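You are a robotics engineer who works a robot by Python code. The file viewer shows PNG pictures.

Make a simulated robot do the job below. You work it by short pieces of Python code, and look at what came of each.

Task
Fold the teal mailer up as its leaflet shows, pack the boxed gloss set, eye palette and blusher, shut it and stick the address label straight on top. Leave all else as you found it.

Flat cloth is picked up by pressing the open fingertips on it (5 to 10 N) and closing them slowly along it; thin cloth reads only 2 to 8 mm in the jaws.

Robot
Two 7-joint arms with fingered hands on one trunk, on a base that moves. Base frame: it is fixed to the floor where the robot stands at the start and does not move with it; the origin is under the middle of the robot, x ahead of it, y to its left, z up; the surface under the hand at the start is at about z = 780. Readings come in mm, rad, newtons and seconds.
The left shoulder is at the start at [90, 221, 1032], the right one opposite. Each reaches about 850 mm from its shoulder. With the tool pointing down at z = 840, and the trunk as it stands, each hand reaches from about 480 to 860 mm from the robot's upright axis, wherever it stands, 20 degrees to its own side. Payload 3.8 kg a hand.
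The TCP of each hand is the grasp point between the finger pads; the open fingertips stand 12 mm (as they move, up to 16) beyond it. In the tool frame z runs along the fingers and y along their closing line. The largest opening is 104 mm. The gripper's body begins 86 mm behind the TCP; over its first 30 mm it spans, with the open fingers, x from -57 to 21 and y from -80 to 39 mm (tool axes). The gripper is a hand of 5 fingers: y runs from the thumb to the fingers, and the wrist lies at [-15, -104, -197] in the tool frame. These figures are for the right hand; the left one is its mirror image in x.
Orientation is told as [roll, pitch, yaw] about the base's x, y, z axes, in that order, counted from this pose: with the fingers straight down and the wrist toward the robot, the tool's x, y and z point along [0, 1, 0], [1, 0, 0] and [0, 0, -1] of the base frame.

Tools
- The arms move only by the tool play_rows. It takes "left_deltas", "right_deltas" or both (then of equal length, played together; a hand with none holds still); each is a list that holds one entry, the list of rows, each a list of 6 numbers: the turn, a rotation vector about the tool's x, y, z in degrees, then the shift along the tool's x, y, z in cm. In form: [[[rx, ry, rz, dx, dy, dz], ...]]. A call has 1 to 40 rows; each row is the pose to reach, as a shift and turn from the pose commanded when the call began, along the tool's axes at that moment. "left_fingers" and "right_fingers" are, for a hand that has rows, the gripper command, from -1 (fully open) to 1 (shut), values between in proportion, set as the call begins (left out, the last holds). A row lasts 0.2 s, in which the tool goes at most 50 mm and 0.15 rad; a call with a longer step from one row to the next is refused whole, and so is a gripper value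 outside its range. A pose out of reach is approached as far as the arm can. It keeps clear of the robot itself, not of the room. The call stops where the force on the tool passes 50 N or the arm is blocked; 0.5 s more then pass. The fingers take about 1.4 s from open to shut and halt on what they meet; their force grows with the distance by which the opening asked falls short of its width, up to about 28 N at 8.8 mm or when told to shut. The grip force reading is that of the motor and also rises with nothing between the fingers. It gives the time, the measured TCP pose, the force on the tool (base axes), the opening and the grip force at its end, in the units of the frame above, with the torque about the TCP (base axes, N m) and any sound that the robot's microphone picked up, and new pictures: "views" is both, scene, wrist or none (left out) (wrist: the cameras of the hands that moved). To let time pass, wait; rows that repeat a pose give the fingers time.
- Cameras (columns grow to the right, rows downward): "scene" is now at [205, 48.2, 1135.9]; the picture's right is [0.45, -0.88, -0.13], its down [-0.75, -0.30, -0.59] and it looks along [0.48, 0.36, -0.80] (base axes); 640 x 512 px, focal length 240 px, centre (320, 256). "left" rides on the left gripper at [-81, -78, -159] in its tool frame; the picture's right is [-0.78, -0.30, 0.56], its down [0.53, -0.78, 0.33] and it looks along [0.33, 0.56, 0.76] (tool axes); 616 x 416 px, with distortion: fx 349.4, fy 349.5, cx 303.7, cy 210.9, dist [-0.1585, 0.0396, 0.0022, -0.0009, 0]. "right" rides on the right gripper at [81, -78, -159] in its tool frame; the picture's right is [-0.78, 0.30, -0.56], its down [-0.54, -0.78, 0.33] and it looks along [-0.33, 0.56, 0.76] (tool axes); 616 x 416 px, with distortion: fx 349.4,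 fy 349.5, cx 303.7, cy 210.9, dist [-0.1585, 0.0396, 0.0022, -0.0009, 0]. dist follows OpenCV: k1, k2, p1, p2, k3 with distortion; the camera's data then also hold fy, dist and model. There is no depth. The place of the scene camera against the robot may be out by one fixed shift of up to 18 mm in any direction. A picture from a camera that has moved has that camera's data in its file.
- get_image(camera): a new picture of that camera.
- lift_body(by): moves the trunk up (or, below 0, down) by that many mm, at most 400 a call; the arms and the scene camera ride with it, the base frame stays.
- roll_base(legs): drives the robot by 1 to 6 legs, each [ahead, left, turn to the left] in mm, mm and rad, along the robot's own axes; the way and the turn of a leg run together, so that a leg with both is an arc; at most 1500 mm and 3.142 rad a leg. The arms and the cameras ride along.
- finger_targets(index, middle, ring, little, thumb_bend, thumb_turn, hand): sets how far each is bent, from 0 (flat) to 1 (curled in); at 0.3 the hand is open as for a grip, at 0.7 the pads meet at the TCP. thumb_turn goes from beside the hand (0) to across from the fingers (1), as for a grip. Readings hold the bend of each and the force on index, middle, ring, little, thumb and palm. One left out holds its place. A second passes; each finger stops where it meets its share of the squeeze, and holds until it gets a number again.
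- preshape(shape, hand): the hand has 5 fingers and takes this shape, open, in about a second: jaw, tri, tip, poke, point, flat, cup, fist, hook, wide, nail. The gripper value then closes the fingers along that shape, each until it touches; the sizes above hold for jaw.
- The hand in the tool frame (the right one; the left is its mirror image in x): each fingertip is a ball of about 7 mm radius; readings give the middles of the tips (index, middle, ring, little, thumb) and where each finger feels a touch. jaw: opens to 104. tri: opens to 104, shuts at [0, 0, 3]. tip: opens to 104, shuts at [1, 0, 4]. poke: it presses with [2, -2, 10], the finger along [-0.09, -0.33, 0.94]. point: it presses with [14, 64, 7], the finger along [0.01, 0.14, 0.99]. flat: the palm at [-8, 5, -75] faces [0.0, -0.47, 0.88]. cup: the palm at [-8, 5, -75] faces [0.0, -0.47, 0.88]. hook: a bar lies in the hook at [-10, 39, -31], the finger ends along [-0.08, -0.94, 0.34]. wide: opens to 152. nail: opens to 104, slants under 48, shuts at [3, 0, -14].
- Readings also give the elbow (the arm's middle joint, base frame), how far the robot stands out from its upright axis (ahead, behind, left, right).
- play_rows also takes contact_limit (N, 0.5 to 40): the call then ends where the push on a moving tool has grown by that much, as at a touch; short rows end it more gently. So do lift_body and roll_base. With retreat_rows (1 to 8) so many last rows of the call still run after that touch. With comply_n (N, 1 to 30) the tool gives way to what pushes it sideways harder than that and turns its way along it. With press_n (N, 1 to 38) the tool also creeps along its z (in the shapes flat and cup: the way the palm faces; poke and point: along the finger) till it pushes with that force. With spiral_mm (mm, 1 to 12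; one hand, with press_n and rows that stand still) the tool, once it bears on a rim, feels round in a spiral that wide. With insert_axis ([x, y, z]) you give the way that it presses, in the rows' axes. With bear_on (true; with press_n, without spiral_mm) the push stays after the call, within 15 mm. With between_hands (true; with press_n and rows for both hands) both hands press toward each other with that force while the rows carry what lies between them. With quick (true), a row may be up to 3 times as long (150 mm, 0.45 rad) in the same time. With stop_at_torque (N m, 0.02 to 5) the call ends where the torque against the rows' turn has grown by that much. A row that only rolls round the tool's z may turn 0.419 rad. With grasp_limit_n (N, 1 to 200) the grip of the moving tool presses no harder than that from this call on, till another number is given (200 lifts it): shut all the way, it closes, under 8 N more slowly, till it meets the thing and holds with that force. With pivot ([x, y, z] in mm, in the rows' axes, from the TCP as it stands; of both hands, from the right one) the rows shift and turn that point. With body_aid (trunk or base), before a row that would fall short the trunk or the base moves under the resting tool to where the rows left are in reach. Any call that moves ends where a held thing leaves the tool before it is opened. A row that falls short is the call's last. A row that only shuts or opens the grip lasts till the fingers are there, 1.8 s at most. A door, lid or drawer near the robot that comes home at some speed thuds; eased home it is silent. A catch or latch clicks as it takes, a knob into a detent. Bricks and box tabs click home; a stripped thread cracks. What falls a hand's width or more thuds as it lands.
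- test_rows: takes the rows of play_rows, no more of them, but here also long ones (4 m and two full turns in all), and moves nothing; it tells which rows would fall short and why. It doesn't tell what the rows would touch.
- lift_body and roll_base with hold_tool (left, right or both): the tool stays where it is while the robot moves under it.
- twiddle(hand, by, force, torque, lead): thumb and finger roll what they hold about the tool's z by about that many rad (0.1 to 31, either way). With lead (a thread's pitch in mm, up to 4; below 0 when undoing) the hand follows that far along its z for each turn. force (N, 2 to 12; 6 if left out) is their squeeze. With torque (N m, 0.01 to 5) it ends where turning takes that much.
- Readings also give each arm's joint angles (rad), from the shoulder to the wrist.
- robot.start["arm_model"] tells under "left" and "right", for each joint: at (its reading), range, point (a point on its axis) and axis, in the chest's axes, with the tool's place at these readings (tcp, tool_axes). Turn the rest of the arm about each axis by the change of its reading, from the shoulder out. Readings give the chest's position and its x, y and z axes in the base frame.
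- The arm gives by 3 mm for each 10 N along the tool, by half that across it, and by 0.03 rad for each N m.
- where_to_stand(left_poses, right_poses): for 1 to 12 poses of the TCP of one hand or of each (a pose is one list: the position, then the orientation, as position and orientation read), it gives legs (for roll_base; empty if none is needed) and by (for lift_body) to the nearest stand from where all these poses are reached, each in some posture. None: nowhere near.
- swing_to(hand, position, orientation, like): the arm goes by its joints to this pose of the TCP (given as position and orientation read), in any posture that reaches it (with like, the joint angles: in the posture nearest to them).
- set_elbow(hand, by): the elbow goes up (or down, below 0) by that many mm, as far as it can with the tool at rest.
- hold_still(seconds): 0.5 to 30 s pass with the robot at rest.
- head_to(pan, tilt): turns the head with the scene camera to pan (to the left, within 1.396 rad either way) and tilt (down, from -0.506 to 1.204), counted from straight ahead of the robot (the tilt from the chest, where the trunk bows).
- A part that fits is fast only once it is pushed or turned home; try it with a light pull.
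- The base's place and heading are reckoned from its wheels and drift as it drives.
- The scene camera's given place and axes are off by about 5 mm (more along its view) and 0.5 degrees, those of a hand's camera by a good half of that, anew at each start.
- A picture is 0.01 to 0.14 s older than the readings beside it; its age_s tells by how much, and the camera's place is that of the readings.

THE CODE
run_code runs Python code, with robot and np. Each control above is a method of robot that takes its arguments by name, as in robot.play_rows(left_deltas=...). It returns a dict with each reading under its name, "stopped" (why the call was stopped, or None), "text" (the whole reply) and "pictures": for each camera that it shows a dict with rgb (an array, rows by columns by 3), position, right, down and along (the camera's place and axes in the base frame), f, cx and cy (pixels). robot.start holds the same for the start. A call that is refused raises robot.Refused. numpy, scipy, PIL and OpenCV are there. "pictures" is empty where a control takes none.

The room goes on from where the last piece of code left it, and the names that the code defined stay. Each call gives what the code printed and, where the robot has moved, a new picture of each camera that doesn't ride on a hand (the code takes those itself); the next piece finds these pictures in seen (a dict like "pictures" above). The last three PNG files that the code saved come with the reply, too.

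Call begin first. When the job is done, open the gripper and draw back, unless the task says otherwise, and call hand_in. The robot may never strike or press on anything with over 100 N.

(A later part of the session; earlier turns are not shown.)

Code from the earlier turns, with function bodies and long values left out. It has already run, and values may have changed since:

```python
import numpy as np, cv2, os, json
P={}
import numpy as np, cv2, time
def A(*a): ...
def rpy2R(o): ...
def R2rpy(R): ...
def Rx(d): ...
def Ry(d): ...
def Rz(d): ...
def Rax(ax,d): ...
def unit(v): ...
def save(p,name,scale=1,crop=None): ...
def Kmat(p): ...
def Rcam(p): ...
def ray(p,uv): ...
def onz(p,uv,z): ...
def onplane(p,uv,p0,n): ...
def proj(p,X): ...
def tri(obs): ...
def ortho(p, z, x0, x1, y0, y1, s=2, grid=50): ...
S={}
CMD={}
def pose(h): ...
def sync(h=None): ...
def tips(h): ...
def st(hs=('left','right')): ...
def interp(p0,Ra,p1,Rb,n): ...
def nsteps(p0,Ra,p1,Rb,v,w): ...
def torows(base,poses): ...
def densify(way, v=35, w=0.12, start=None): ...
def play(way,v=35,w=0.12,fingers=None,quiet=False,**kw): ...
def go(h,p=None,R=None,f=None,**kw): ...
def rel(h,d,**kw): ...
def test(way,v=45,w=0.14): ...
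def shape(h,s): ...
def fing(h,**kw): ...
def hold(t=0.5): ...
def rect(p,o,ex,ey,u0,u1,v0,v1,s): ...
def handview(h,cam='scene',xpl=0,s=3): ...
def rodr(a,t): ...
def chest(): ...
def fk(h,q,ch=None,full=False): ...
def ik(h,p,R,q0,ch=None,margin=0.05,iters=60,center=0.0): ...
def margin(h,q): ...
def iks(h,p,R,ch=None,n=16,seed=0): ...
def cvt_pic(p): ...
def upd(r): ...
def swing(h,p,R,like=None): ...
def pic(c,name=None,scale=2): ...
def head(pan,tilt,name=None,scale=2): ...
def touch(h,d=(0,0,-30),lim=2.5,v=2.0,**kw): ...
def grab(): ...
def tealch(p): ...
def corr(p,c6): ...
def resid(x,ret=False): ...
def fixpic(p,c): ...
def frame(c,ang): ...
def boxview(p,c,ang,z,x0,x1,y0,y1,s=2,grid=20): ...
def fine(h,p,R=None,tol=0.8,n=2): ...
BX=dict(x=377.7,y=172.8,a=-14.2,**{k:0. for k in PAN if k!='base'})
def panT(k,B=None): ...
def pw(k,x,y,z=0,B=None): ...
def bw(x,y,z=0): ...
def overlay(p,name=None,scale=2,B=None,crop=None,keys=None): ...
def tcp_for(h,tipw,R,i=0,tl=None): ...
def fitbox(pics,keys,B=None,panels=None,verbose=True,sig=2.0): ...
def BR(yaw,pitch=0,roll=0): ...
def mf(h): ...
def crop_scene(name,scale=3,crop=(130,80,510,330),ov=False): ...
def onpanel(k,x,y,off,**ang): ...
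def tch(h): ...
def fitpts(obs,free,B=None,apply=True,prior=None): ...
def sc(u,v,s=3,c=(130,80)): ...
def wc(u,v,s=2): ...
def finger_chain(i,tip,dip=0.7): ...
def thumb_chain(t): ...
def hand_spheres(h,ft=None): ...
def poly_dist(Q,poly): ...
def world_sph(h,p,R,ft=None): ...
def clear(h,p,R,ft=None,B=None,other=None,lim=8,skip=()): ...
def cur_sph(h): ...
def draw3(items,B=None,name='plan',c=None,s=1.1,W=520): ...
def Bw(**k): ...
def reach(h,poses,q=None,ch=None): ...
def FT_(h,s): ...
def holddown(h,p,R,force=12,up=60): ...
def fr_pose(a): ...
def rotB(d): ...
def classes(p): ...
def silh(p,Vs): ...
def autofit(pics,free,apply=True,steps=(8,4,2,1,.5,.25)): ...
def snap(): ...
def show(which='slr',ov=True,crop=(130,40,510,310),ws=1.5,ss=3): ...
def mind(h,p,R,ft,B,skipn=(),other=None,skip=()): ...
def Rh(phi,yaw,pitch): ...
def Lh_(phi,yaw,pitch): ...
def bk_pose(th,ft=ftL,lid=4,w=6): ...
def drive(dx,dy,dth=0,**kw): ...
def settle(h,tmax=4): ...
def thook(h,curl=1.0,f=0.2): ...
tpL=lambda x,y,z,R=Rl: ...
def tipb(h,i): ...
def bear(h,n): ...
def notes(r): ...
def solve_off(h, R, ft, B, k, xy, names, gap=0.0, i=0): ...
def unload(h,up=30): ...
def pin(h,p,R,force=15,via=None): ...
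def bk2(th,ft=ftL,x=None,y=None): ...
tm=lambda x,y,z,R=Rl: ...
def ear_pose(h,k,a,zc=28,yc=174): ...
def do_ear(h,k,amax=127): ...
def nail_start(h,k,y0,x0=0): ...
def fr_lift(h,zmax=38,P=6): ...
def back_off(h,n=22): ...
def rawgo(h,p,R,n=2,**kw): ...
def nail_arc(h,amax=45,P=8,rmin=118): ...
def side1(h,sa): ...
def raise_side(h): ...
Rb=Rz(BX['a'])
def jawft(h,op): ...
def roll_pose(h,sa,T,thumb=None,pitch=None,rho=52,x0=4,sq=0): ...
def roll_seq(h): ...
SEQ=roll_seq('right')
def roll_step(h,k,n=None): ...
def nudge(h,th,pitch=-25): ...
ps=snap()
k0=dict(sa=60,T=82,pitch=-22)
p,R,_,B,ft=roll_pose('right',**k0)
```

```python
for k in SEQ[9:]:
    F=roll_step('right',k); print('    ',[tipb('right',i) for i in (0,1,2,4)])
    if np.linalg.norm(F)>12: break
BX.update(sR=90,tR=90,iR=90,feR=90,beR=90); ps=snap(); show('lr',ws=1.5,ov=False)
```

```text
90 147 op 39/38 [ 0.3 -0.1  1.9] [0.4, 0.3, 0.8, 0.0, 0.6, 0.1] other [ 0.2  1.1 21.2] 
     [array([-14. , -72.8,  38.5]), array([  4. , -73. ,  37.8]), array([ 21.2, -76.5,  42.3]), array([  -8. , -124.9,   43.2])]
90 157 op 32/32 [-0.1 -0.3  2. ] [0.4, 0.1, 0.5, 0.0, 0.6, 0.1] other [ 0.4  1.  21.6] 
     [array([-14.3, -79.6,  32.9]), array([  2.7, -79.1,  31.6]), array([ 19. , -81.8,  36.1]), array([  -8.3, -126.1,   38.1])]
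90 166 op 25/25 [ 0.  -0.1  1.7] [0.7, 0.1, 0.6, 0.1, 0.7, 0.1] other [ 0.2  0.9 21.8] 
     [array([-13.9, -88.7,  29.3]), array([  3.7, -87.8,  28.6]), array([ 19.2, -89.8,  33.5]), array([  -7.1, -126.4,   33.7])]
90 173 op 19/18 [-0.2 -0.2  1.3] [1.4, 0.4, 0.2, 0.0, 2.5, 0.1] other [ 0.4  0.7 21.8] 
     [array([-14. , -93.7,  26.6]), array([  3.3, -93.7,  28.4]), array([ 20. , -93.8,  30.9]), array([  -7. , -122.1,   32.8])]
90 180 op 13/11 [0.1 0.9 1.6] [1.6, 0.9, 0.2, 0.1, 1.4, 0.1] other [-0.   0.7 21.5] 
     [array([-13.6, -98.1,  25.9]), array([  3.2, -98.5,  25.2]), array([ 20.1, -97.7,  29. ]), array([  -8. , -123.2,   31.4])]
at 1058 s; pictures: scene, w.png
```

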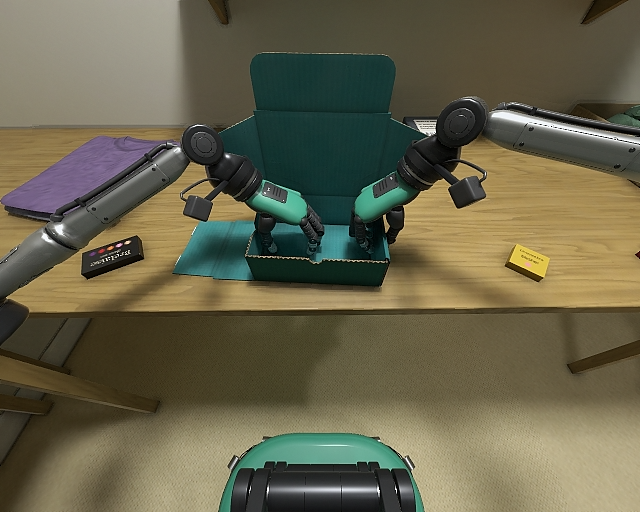

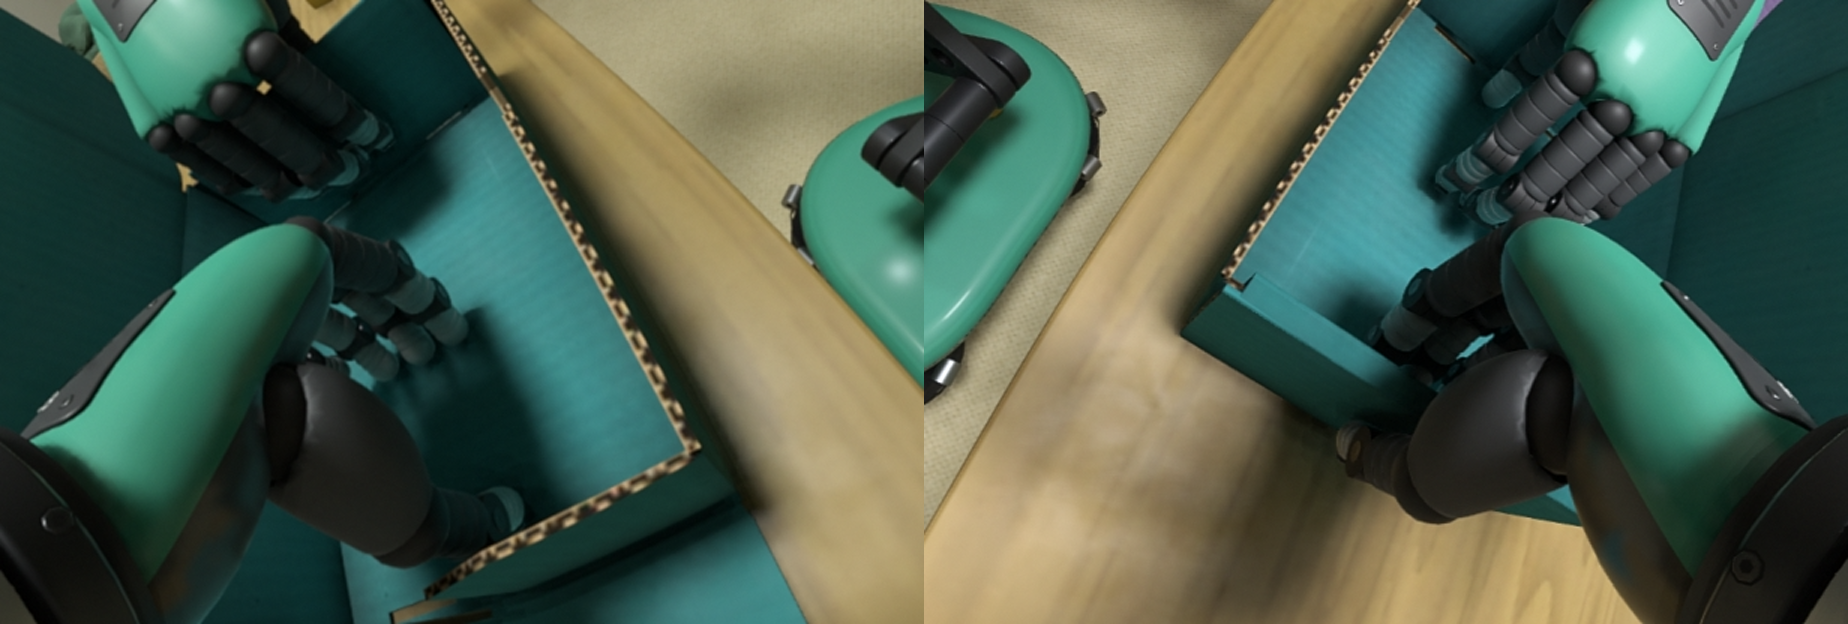

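```python
p,R=CMD['right']
for op in(7,3):
    p=p+Rb@A(0,-1.2,0); rawgo('right',p,R,5,right_fingers=1-op/52); notes(S['last']); F=mf('right'); notes(S['last'])
    print(op,S['right_opening'],F,S['right_finger forces'],[tipb('right',i) for i in (0,1,2,4)])
ps=snap(); save(P['wl'],'a.png',4,(160,0,380,170))
```

```text
7 10.8 [ 0.9 -1.6  1.3] [4.8, 2.6, 0.4, 0.0, 9.4, 0.0] [array([ -13.9, -104.1,   25.5]), array([   3.4, -102.2,   24.8]), array([  19.7, -102.4,   28.4]), array([  -7.6, -123.4,   29.9])]
3 7.8 [-0.9  0.7  0. ] [7.8, 5.5, 1.5, 0.2, 14.6, 0.1] [array([ -13.9, -104.7,   27.2]), array([   3.4, -102.8,   26.5]), array([  19.4, -103.8,   30.9]), array([  -8. , -122.3,   32.1])]
at 1063 s; pictures: scene, a.png
```

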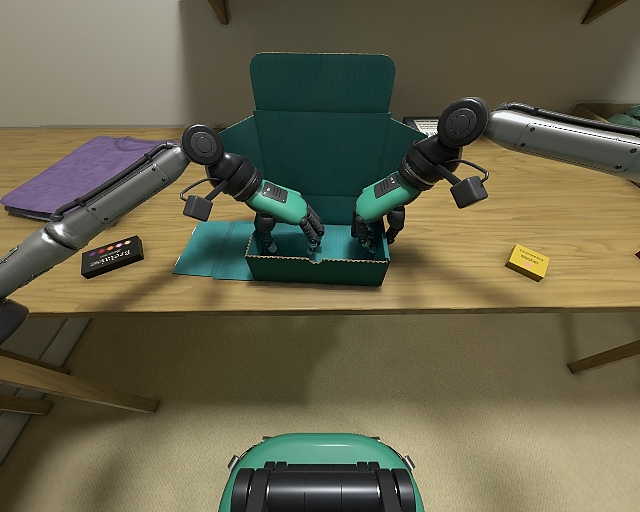

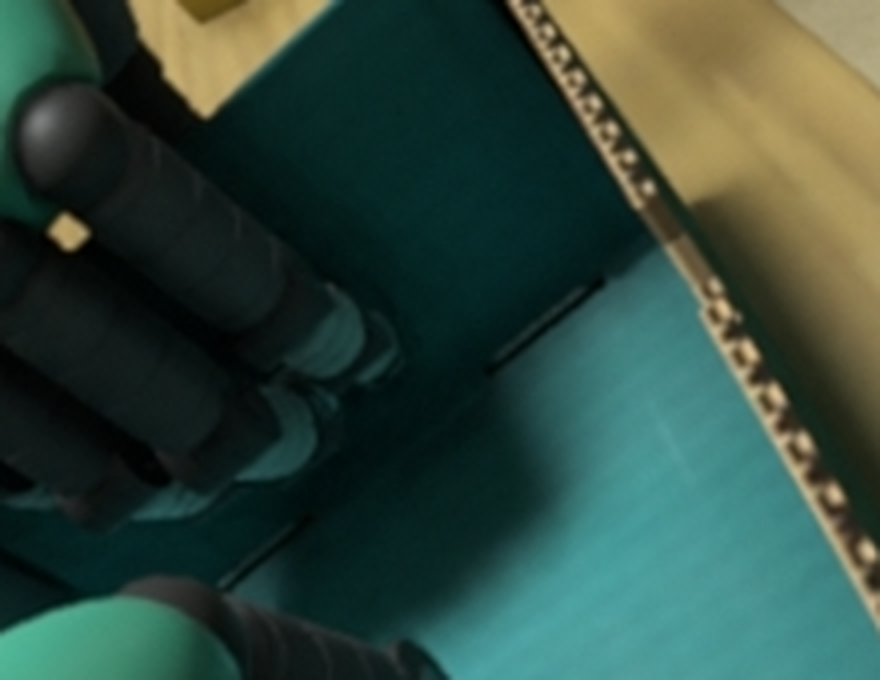

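```python
p,R=CMD['right']
for op in(12,18,28,44):
    rawgo('right',p,R,5,right_fingers=1-op/52); notes(S['last']); F=mf('right'); notes(S['last'])
    print(op,S['right_opening'],F,S['right_finger forces'],[tipb('right',i) for i in (0,1,4)])
ps=snap(); save(P['wl'],'a.png',4,(160,0,380,170)); show('r',ov=True)
```

```text
12 14.0 [0.5 1.4 0.5] [1.2, 0.8, 0.1, 0.0, 1.1, 0.0] [array([ -11.8, -100.7,   25.4]), array([   4.5, -100. ,   26.3]), array([  -5.7, -123.9,   31.7])]
18 19.3 [-0.3  1.4  0.5] [0.7, 0.6, 0.0, 0.0, 0.0, 0.0] [array([-13.5, -98.9,  25.7]), array([  3. , -97.9,  27.1]), array([  -8.4, -127.4,   34.1])]
28 27.4 [ 0.1  0.9 -0.3] [0.7, 0.5, 0.0, 0.0, 0.0, 0.0] [array([-14.4, -94. ,  23.3]), array([  2.5, -94.9,  24.6]), array([  -7.6, -135.9,   34.2])]
44 44.4 [0.1 1.1 0.6] [0.2, 0.5, 0.1, 0.0, 0.0, 0.0] [array([-14.5, -86.1,  22.5]), array([  2.2, -85.6,  22.2]), array([  -7.4, -144. ,   35.8])]
at 1071 s; pictures: scene, a.png, w.png
```

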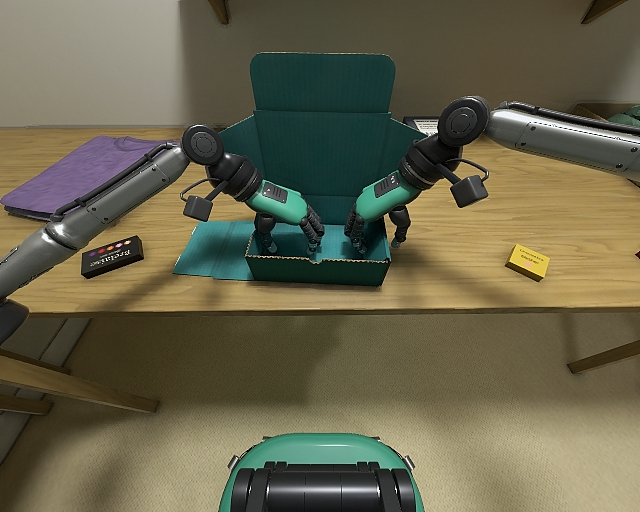

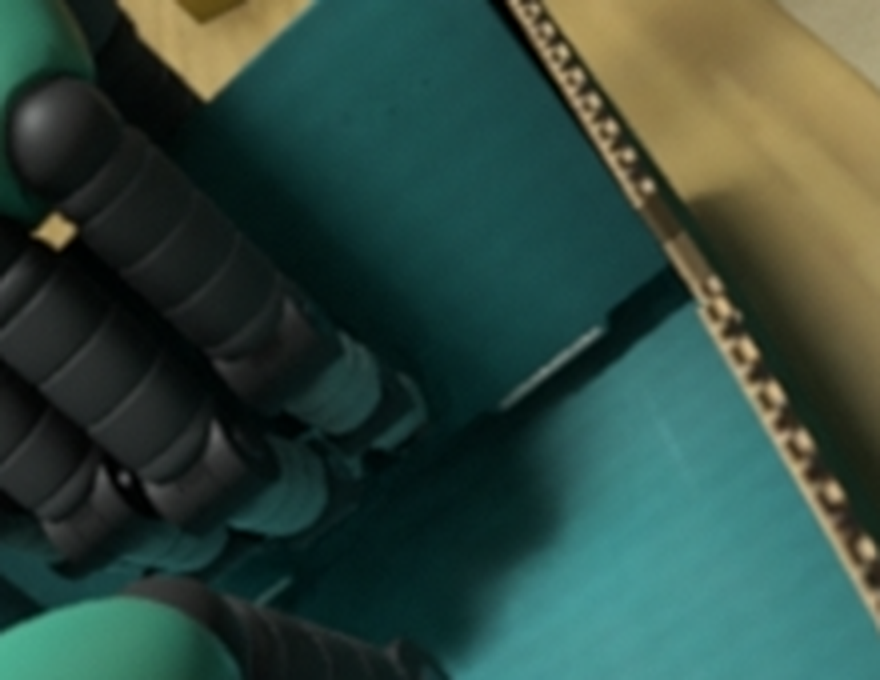

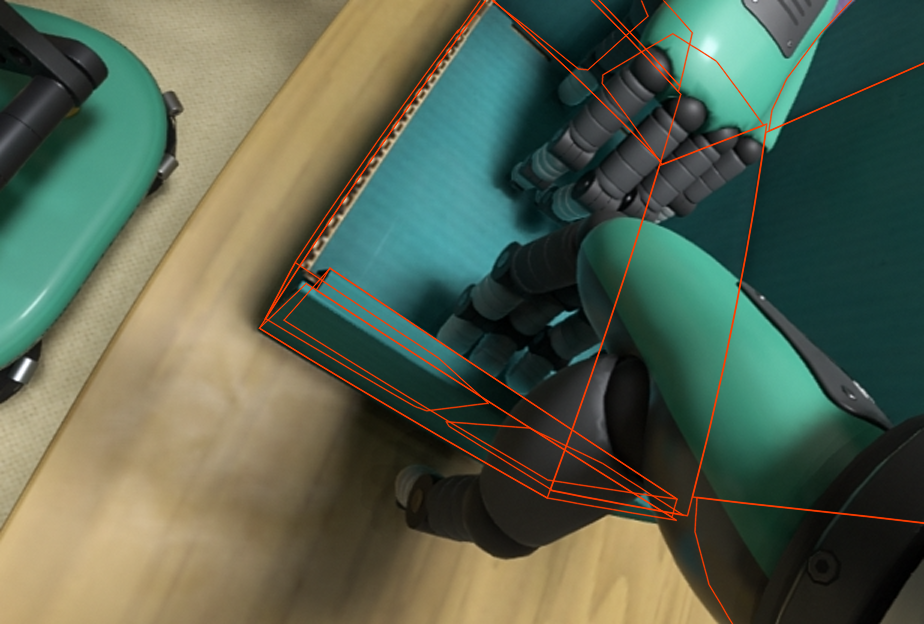

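```python
autofit(ps,['back','lid'])
p,R=CMD['right']; p=p+Rb@A(10,0.5,0); rawgo('right',p,R,5)
for op in(30,20,13,9):
    rawgo('right',p,R,4,right_fingers=1-op/52); notes(S['last']); F=mf('right'); notes(S['last'])
print(S['right_opening'],F,S['right_finger forces'],[tipb('right',i) for i in (0,1,4)])
ps=snap()
save(P['wr'],'a.png',8,(180,150,290,250)); 
im=cv2.convertScaleAbs(P['wl']['rgb'],alpha=2.2); save(im,'b.png',6,(210,40,350,160))
RH=cur_sph('right'); res=[]
for shp in('point','poke'):
  for yaw in(-35,-50,-65,-80):
    for pitch in(0,-15,-30):
      for x in(-65,-55):
        R=BR(yaw,pitch); ft=FT_('left',shp); tp_=tcp_for('left',bw(x,-111,84),R,tl=ft[0])
        dd=mind('left',tp_,R,ft,None,('idx3','idx2'),other=RH); q,e,er=ik('left',tp_,R,S['left_joint angles'],center=.15)
        res.append((float(round(dd,1)),shp,yaw,pitch,x,round(margin('left',q),2),round(e)))
print(sorted(res,reverse=True)[:16])
```

```text
fit {'back': 85.0, 'lid': 4.0} gain 0
11.1 [ 0.5 -0.8  0.1] [1.4, 1.2, 0.0, 0.0, 3.9, 0.0] [array([  -2.9, -102.7,   27.2]), array([  13.9, -102.5,   25.8]), array([   2.8, -124. ,   31.9])]
[(30.0, 'point', -35, 0, -65, 0.21, 0), (29.0, 'point', -50, 0, -65, 0.26, 0), (28.8, 'point', -50, 0, -55, 0.3, 0), (28.6, 'point', -35, 0, -55, 0.24, 0), (28.2, 'point', -65, 0, -65, 0.38, 0), (20.6, 'point', -50, -15, -65, 0.11, 0), (20.6, 'point', -65, 0, -55, 0.41, 0), (20.5, 'point', -35, -15, -65, 0.05, 3), (20.4, 'poke', -35, -30, -65, 0.13, 0), (19.8, 'point', -35, -15, -55, 0.07, 0), (18.2, 'point', -50, -15, -55, 0.14, 0), (16.7, 'point', -65, -15, -65, 0.25, 0), (15.3, 'point', -80, -15, -65, 0.45, 0), (15.0, 'point', -65, -15, -55, 0.29, 0), (13.9, 'poke', -50, -30, -65, 0.18, 0), (12.4, 'point', -80, 0, -65, 0.53, 0)]
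at 1082 s; pictures: scene, a.png, b.png
```

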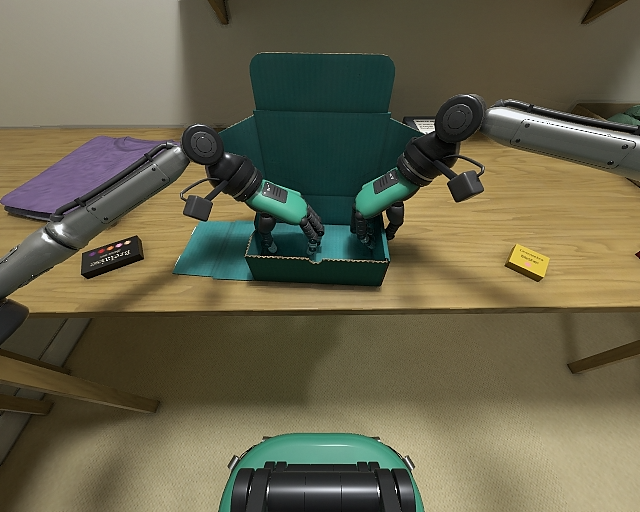

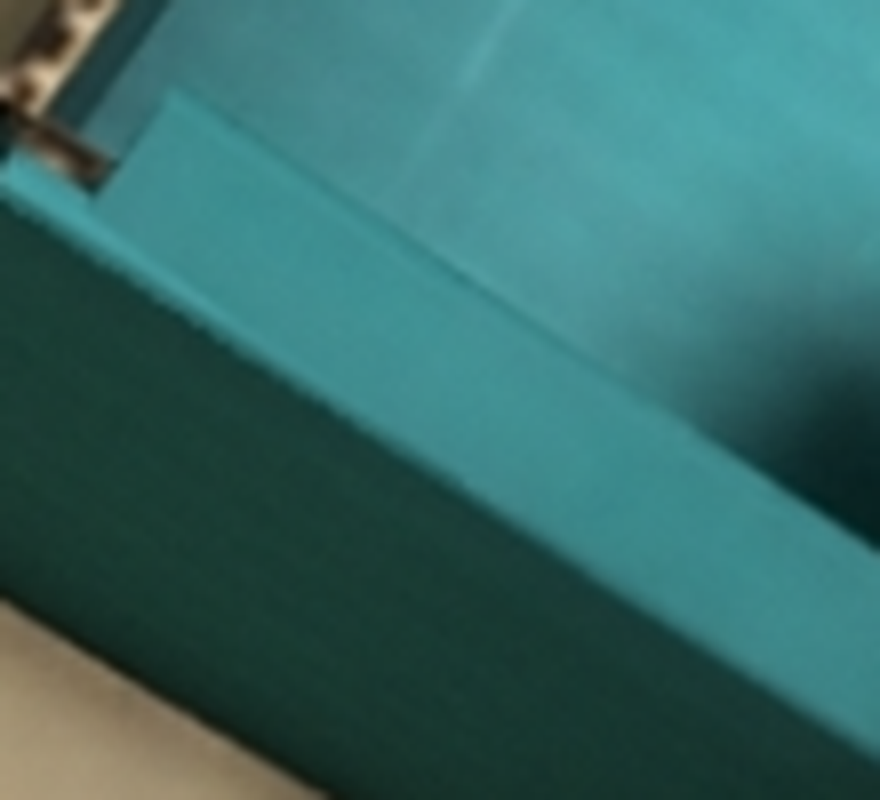

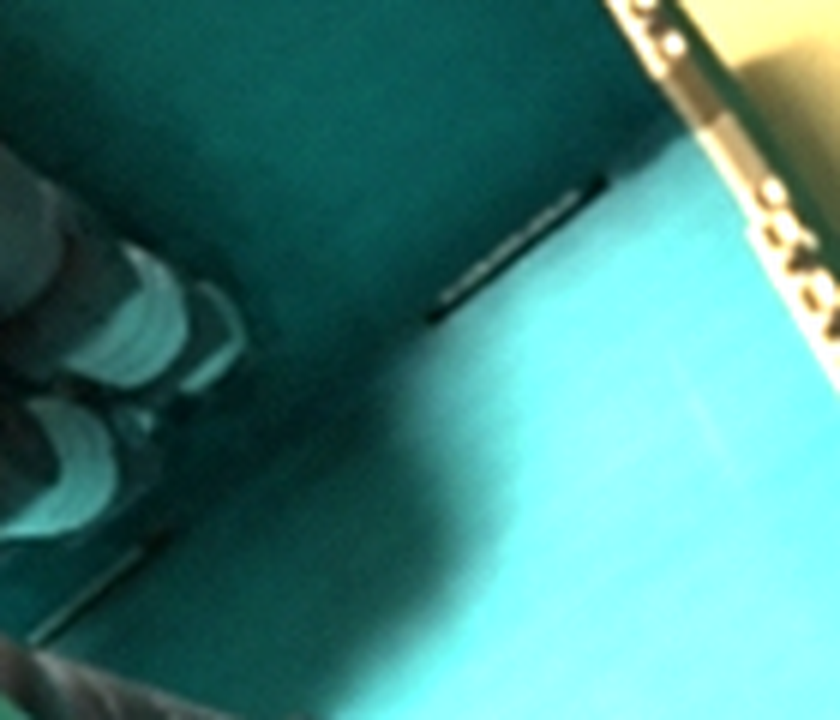

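```python
import inspect
names=['go','rel','play','fine','rawgo','touch','bear','unload','pin','tcp_for','BR','thook','shape','fing','settle','clear','nail_start','nail_arc','back_off','side1','raise_side','roll_pose','roll_seq','roll_step','nudge','show','snap','autofit','notes','st','tipb','tch','mf','hold','swing','drive','test','pw','panT','bw','Bw']
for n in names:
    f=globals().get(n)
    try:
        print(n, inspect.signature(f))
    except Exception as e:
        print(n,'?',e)
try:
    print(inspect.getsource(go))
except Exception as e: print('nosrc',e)
print(BX)
st()
```

```text
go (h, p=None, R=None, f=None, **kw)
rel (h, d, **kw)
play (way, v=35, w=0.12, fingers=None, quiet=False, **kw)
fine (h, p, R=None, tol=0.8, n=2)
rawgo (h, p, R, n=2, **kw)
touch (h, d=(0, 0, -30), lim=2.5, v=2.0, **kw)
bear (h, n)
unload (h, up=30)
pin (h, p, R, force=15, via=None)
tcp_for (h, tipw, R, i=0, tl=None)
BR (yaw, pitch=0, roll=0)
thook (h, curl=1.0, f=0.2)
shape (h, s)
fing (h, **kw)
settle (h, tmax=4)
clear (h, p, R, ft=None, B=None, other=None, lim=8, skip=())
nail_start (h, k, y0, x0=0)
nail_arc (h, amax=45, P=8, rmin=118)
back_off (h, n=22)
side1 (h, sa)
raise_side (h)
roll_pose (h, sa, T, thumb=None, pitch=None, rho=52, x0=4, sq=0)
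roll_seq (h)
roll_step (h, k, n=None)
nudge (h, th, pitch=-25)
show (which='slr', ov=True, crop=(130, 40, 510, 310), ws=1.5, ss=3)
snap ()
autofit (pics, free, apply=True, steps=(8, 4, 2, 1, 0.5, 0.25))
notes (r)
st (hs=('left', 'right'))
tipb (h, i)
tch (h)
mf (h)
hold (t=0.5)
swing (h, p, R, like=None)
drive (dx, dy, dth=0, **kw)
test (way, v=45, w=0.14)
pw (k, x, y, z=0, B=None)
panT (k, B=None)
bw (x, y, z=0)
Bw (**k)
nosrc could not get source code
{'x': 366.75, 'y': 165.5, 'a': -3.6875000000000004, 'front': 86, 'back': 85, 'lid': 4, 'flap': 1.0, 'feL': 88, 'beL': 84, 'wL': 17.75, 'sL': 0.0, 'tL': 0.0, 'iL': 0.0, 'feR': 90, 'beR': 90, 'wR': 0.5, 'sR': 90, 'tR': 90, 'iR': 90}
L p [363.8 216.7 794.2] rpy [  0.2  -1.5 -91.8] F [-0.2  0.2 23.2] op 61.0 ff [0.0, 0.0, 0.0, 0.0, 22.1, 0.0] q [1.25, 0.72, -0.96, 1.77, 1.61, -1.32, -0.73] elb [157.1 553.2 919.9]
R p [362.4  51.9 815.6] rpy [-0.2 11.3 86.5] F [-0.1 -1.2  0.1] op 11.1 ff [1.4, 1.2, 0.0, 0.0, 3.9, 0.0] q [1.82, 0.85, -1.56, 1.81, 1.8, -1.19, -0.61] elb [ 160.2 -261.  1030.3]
at 1082 s; pictures: none, as the robot has not moved
```

```python
import dis, io
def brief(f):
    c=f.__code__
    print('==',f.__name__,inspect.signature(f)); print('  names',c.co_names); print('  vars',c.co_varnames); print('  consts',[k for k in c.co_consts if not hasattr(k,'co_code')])
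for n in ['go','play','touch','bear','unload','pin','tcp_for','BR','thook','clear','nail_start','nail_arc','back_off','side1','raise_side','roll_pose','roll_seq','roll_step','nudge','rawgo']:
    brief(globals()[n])
snap(); show('slr')
```

```text
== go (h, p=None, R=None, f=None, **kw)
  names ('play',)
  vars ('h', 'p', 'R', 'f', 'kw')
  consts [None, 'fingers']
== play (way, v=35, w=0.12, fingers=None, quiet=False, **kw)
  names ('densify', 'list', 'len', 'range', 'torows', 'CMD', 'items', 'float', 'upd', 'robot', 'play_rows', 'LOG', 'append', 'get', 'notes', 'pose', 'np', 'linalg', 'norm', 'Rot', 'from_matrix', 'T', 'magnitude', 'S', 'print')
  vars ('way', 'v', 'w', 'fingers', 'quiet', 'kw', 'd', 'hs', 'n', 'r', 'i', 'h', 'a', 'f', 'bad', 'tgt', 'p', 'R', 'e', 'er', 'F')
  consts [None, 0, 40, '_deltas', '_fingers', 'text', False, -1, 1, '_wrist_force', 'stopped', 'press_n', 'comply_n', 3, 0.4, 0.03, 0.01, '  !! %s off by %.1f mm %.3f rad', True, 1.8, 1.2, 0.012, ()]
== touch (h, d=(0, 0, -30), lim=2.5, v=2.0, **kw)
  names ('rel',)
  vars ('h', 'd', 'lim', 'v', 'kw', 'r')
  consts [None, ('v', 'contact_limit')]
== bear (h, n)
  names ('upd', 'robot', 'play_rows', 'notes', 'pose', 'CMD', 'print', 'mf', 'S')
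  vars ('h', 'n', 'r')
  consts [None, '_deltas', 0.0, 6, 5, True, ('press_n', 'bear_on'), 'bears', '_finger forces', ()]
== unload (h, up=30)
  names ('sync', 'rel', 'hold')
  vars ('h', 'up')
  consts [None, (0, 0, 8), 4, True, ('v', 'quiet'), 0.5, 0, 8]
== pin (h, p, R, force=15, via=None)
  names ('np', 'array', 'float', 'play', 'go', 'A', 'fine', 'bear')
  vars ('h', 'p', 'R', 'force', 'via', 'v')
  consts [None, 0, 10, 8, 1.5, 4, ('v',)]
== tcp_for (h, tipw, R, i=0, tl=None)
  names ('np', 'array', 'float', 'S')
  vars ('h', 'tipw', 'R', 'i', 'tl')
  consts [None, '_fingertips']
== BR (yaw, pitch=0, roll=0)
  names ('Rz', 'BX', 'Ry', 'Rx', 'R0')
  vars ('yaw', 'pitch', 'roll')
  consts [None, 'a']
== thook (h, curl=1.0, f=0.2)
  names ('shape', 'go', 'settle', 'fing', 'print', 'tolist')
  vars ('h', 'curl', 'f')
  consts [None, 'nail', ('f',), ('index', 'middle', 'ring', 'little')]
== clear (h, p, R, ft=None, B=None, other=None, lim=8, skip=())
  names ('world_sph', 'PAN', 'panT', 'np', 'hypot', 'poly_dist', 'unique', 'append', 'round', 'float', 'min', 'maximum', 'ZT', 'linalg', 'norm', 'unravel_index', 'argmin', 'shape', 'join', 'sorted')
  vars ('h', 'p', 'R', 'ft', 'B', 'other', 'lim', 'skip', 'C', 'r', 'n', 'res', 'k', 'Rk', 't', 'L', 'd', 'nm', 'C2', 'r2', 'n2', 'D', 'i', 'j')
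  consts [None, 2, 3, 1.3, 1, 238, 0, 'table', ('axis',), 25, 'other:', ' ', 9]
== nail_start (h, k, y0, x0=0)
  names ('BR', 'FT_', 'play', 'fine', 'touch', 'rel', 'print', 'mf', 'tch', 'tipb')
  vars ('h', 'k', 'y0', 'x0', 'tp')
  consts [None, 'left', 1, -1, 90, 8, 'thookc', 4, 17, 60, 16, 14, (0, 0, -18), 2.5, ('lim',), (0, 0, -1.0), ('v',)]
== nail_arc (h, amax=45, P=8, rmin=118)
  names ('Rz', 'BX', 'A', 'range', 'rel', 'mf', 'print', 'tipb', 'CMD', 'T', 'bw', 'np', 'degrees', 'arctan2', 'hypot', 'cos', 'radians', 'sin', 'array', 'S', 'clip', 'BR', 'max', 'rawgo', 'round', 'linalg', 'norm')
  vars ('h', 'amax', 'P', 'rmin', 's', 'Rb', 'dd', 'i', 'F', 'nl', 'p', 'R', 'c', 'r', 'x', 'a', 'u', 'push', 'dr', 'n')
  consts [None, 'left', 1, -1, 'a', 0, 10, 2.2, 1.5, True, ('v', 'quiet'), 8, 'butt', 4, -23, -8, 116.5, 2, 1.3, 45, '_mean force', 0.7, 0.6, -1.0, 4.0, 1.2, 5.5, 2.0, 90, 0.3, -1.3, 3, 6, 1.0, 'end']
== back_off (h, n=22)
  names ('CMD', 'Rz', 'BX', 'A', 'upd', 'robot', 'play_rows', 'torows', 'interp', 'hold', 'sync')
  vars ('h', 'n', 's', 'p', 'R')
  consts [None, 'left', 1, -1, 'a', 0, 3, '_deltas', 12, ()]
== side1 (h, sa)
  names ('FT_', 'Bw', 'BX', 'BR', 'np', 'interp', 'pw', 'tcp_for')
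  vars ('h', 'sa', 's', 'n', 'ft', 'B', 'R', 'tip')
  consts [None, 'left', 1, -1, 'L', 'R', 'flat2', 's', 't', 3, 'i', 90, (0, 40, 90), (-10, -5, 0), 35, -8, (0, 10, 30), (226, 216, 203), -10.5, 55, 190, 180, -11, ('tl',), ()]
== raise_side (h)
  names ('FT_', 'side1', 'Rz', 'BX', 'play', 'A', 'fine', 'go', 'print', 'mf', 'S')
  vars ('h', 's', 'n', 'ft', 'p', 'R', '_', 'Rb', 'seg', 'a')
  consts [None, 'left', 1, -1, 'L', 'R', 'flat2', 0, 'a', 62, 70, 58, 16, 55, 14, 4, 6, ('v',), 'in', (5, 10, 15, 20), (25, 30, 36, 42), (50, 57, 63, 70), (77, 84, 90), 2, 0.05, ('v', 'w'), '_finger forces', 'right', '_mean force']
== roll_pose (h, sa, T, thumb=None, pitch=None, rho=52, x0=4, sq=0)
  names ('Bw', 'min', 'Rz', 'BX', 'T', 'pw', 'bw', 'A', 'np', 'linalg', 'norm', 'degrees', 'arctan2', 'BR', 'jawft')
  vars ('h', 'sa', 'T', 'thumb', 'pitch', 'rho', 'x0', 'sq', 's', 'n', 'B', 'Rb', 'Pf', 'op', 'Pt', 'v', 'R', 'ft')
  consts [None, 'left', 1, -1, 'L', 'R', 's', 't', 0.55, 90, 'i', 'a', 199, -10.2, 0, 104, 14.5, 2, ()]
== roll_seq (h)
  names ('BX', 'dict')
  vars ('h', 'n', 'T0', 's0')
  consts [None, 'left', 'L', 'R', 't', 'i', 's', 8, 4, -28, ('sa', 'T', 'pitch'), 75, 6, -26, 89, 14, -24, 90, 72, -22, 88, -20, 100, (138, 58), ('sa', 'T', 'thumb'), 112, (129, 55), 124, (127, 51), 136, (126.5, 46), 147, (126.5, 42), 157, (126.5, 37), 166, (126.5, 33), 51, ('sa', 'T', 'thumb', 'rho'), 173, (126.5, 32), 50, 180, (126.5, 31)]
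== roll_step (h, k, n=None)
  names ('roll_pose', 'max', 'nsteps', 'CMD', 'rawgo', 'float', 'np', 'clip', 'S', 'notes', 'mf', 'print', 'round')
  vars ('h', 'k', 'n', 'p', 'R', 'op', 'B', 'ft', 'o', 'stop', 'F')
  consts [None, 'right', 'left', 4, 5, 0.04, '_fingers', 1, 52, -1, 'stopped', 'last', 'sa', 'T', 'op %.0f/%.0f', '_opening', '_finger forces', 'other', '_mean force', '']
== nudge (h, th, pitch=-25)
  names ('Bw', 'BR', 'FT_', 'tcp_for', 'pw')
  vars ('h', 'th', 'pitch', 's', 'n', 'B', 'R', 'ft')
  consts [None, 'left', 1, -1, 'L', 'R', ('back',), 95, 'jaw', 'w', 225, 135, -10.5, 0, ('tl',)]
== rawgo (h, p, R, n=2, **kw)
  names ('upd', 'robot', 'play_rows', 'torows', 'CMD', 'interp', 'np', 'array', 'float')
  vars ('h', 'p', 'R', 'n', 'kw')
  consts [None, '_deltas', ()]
at 1082 s; pictures: s.png, w.png
```

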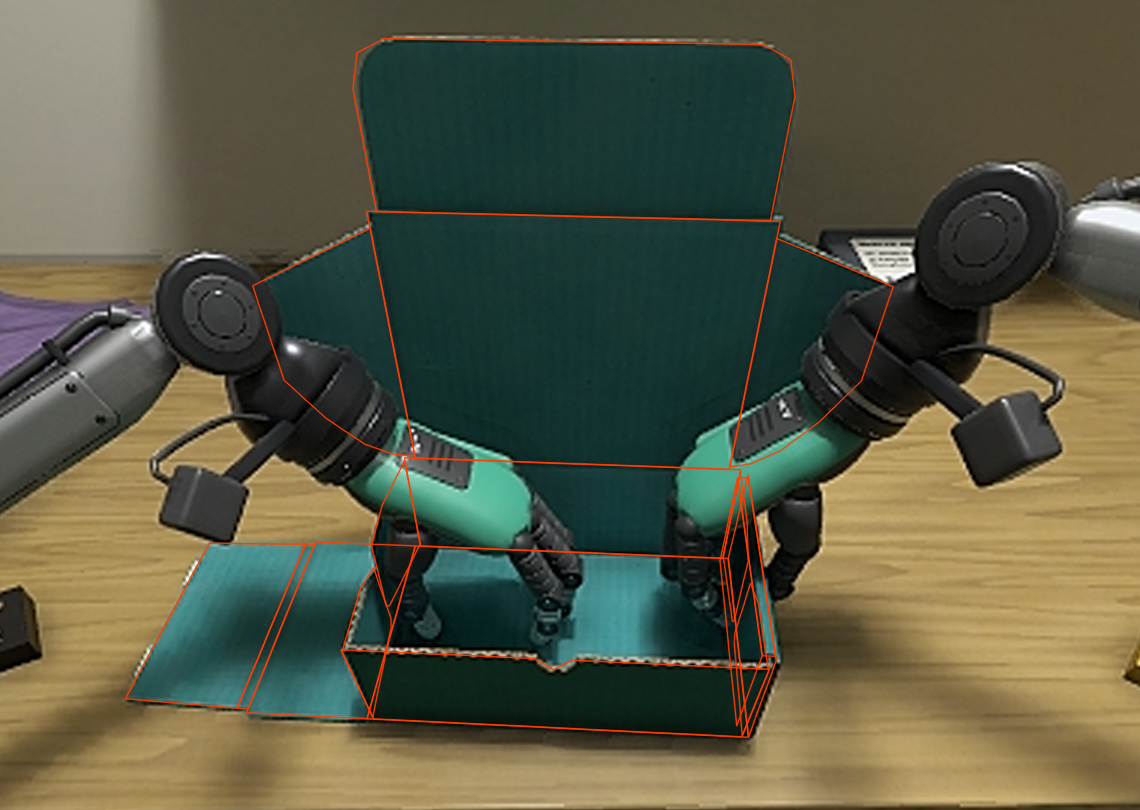

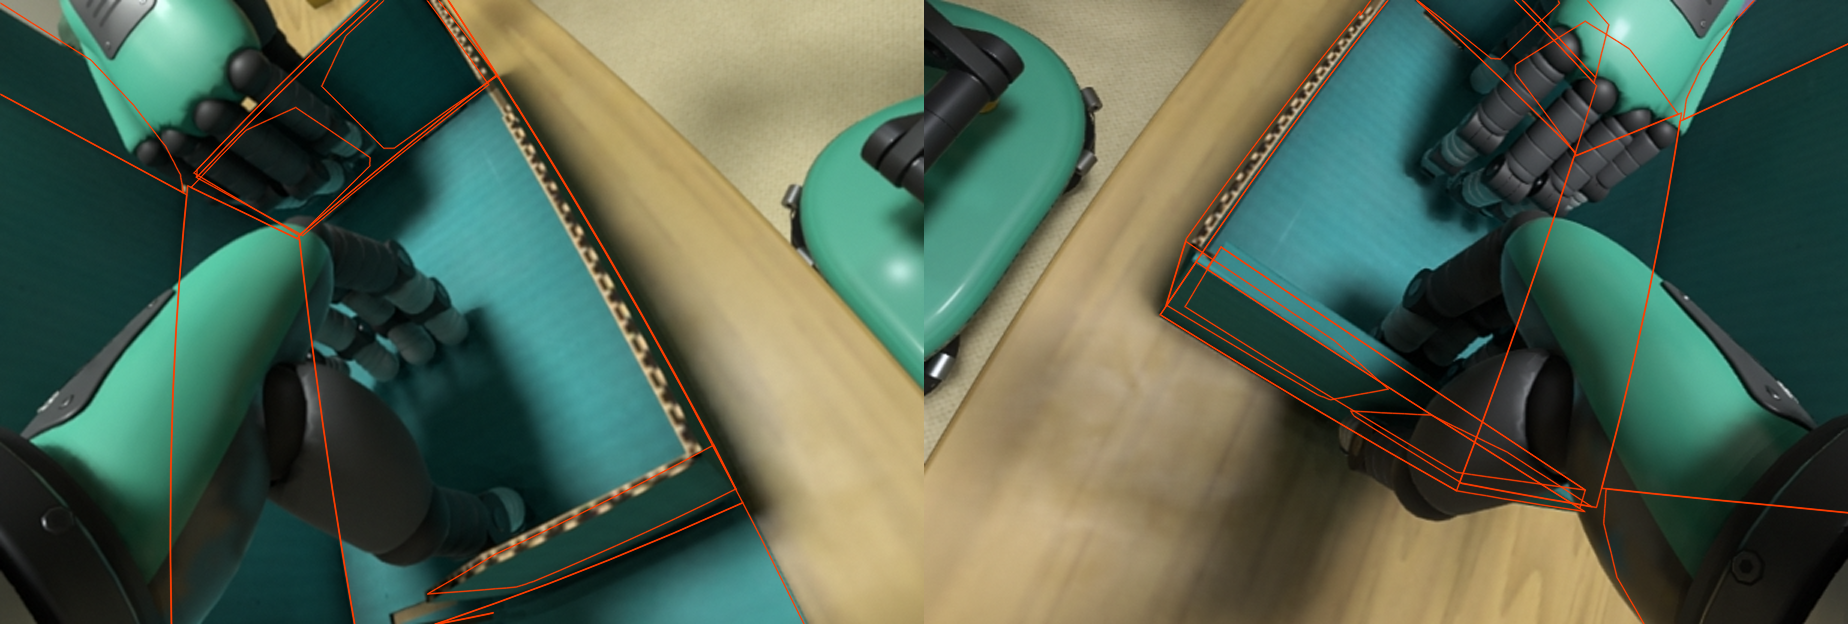

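```python
from PIL import Image
print(P.keys())
def zoom(cam,box,s=5,name='z.png',g=1.0):
    im=P[cam]['rgb']
    x0,y0,x1,y1=box
    a=im[y0:y1,x0:x1].astype(float)/255
    a=(a**(1/g)*255).astype(np.uint8)
    Image.fromarray(a).resize(((x1-x0)*s,(y1-y0)*s),Image.BICUBIC).save(name)
zoom('right',(130,110,400,330),5,'z1.png',1.6)
zoom('left',(110,0,380,180),5,'z2.png',1.8)
zoom('scene',(340,160,420,300),8,'z3.png',1.8)
```

```text
dict_keys(['h0', 'h1', 'h2', 's0', 'left0', 'right0', 'leaf', 'leaf2', 'leaf3', 'hl', 'hr', 'hd', 'a1', 'bl', 'br', 'bs', 's', 'w', 'wr', 'wl'])
Traceback (most recent call last):
  File "code89", line 9, in <module>
    zoom('right',(130,110,400,330),5,'z1.png',1.6)
    ~~~~^^^^^^^^^^^^^^^^^^^^^^^^^^^^^^^^^^^^^^^^^^
  File "code89", line 4, in zoom
    im=P[cam]['rgb']
       ~^^^^^
KeyError: 'right'
at 1082 s; pictures: none, as the robot has not moved
```

```python
print(P['s'].keys() if hasattr(P['s'],'keys') else type(P['s']))
zoom('wr',(130,110,400,330),5,'z1.png',1.6)
zoom('wl',(110,0,380,180),5,'z2.png',1.8)
zoom('s',(340,160,420,300),8,'z3.png',1.8)
```

```text
dict_keys(['position', 'right', 'down', 'along', 'f', 'cx', 'cy', 'age_s', 'rgb', 'cam', 'hands'])
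at 1082 s; pictures: z1.png, z2.png, z3.png
```

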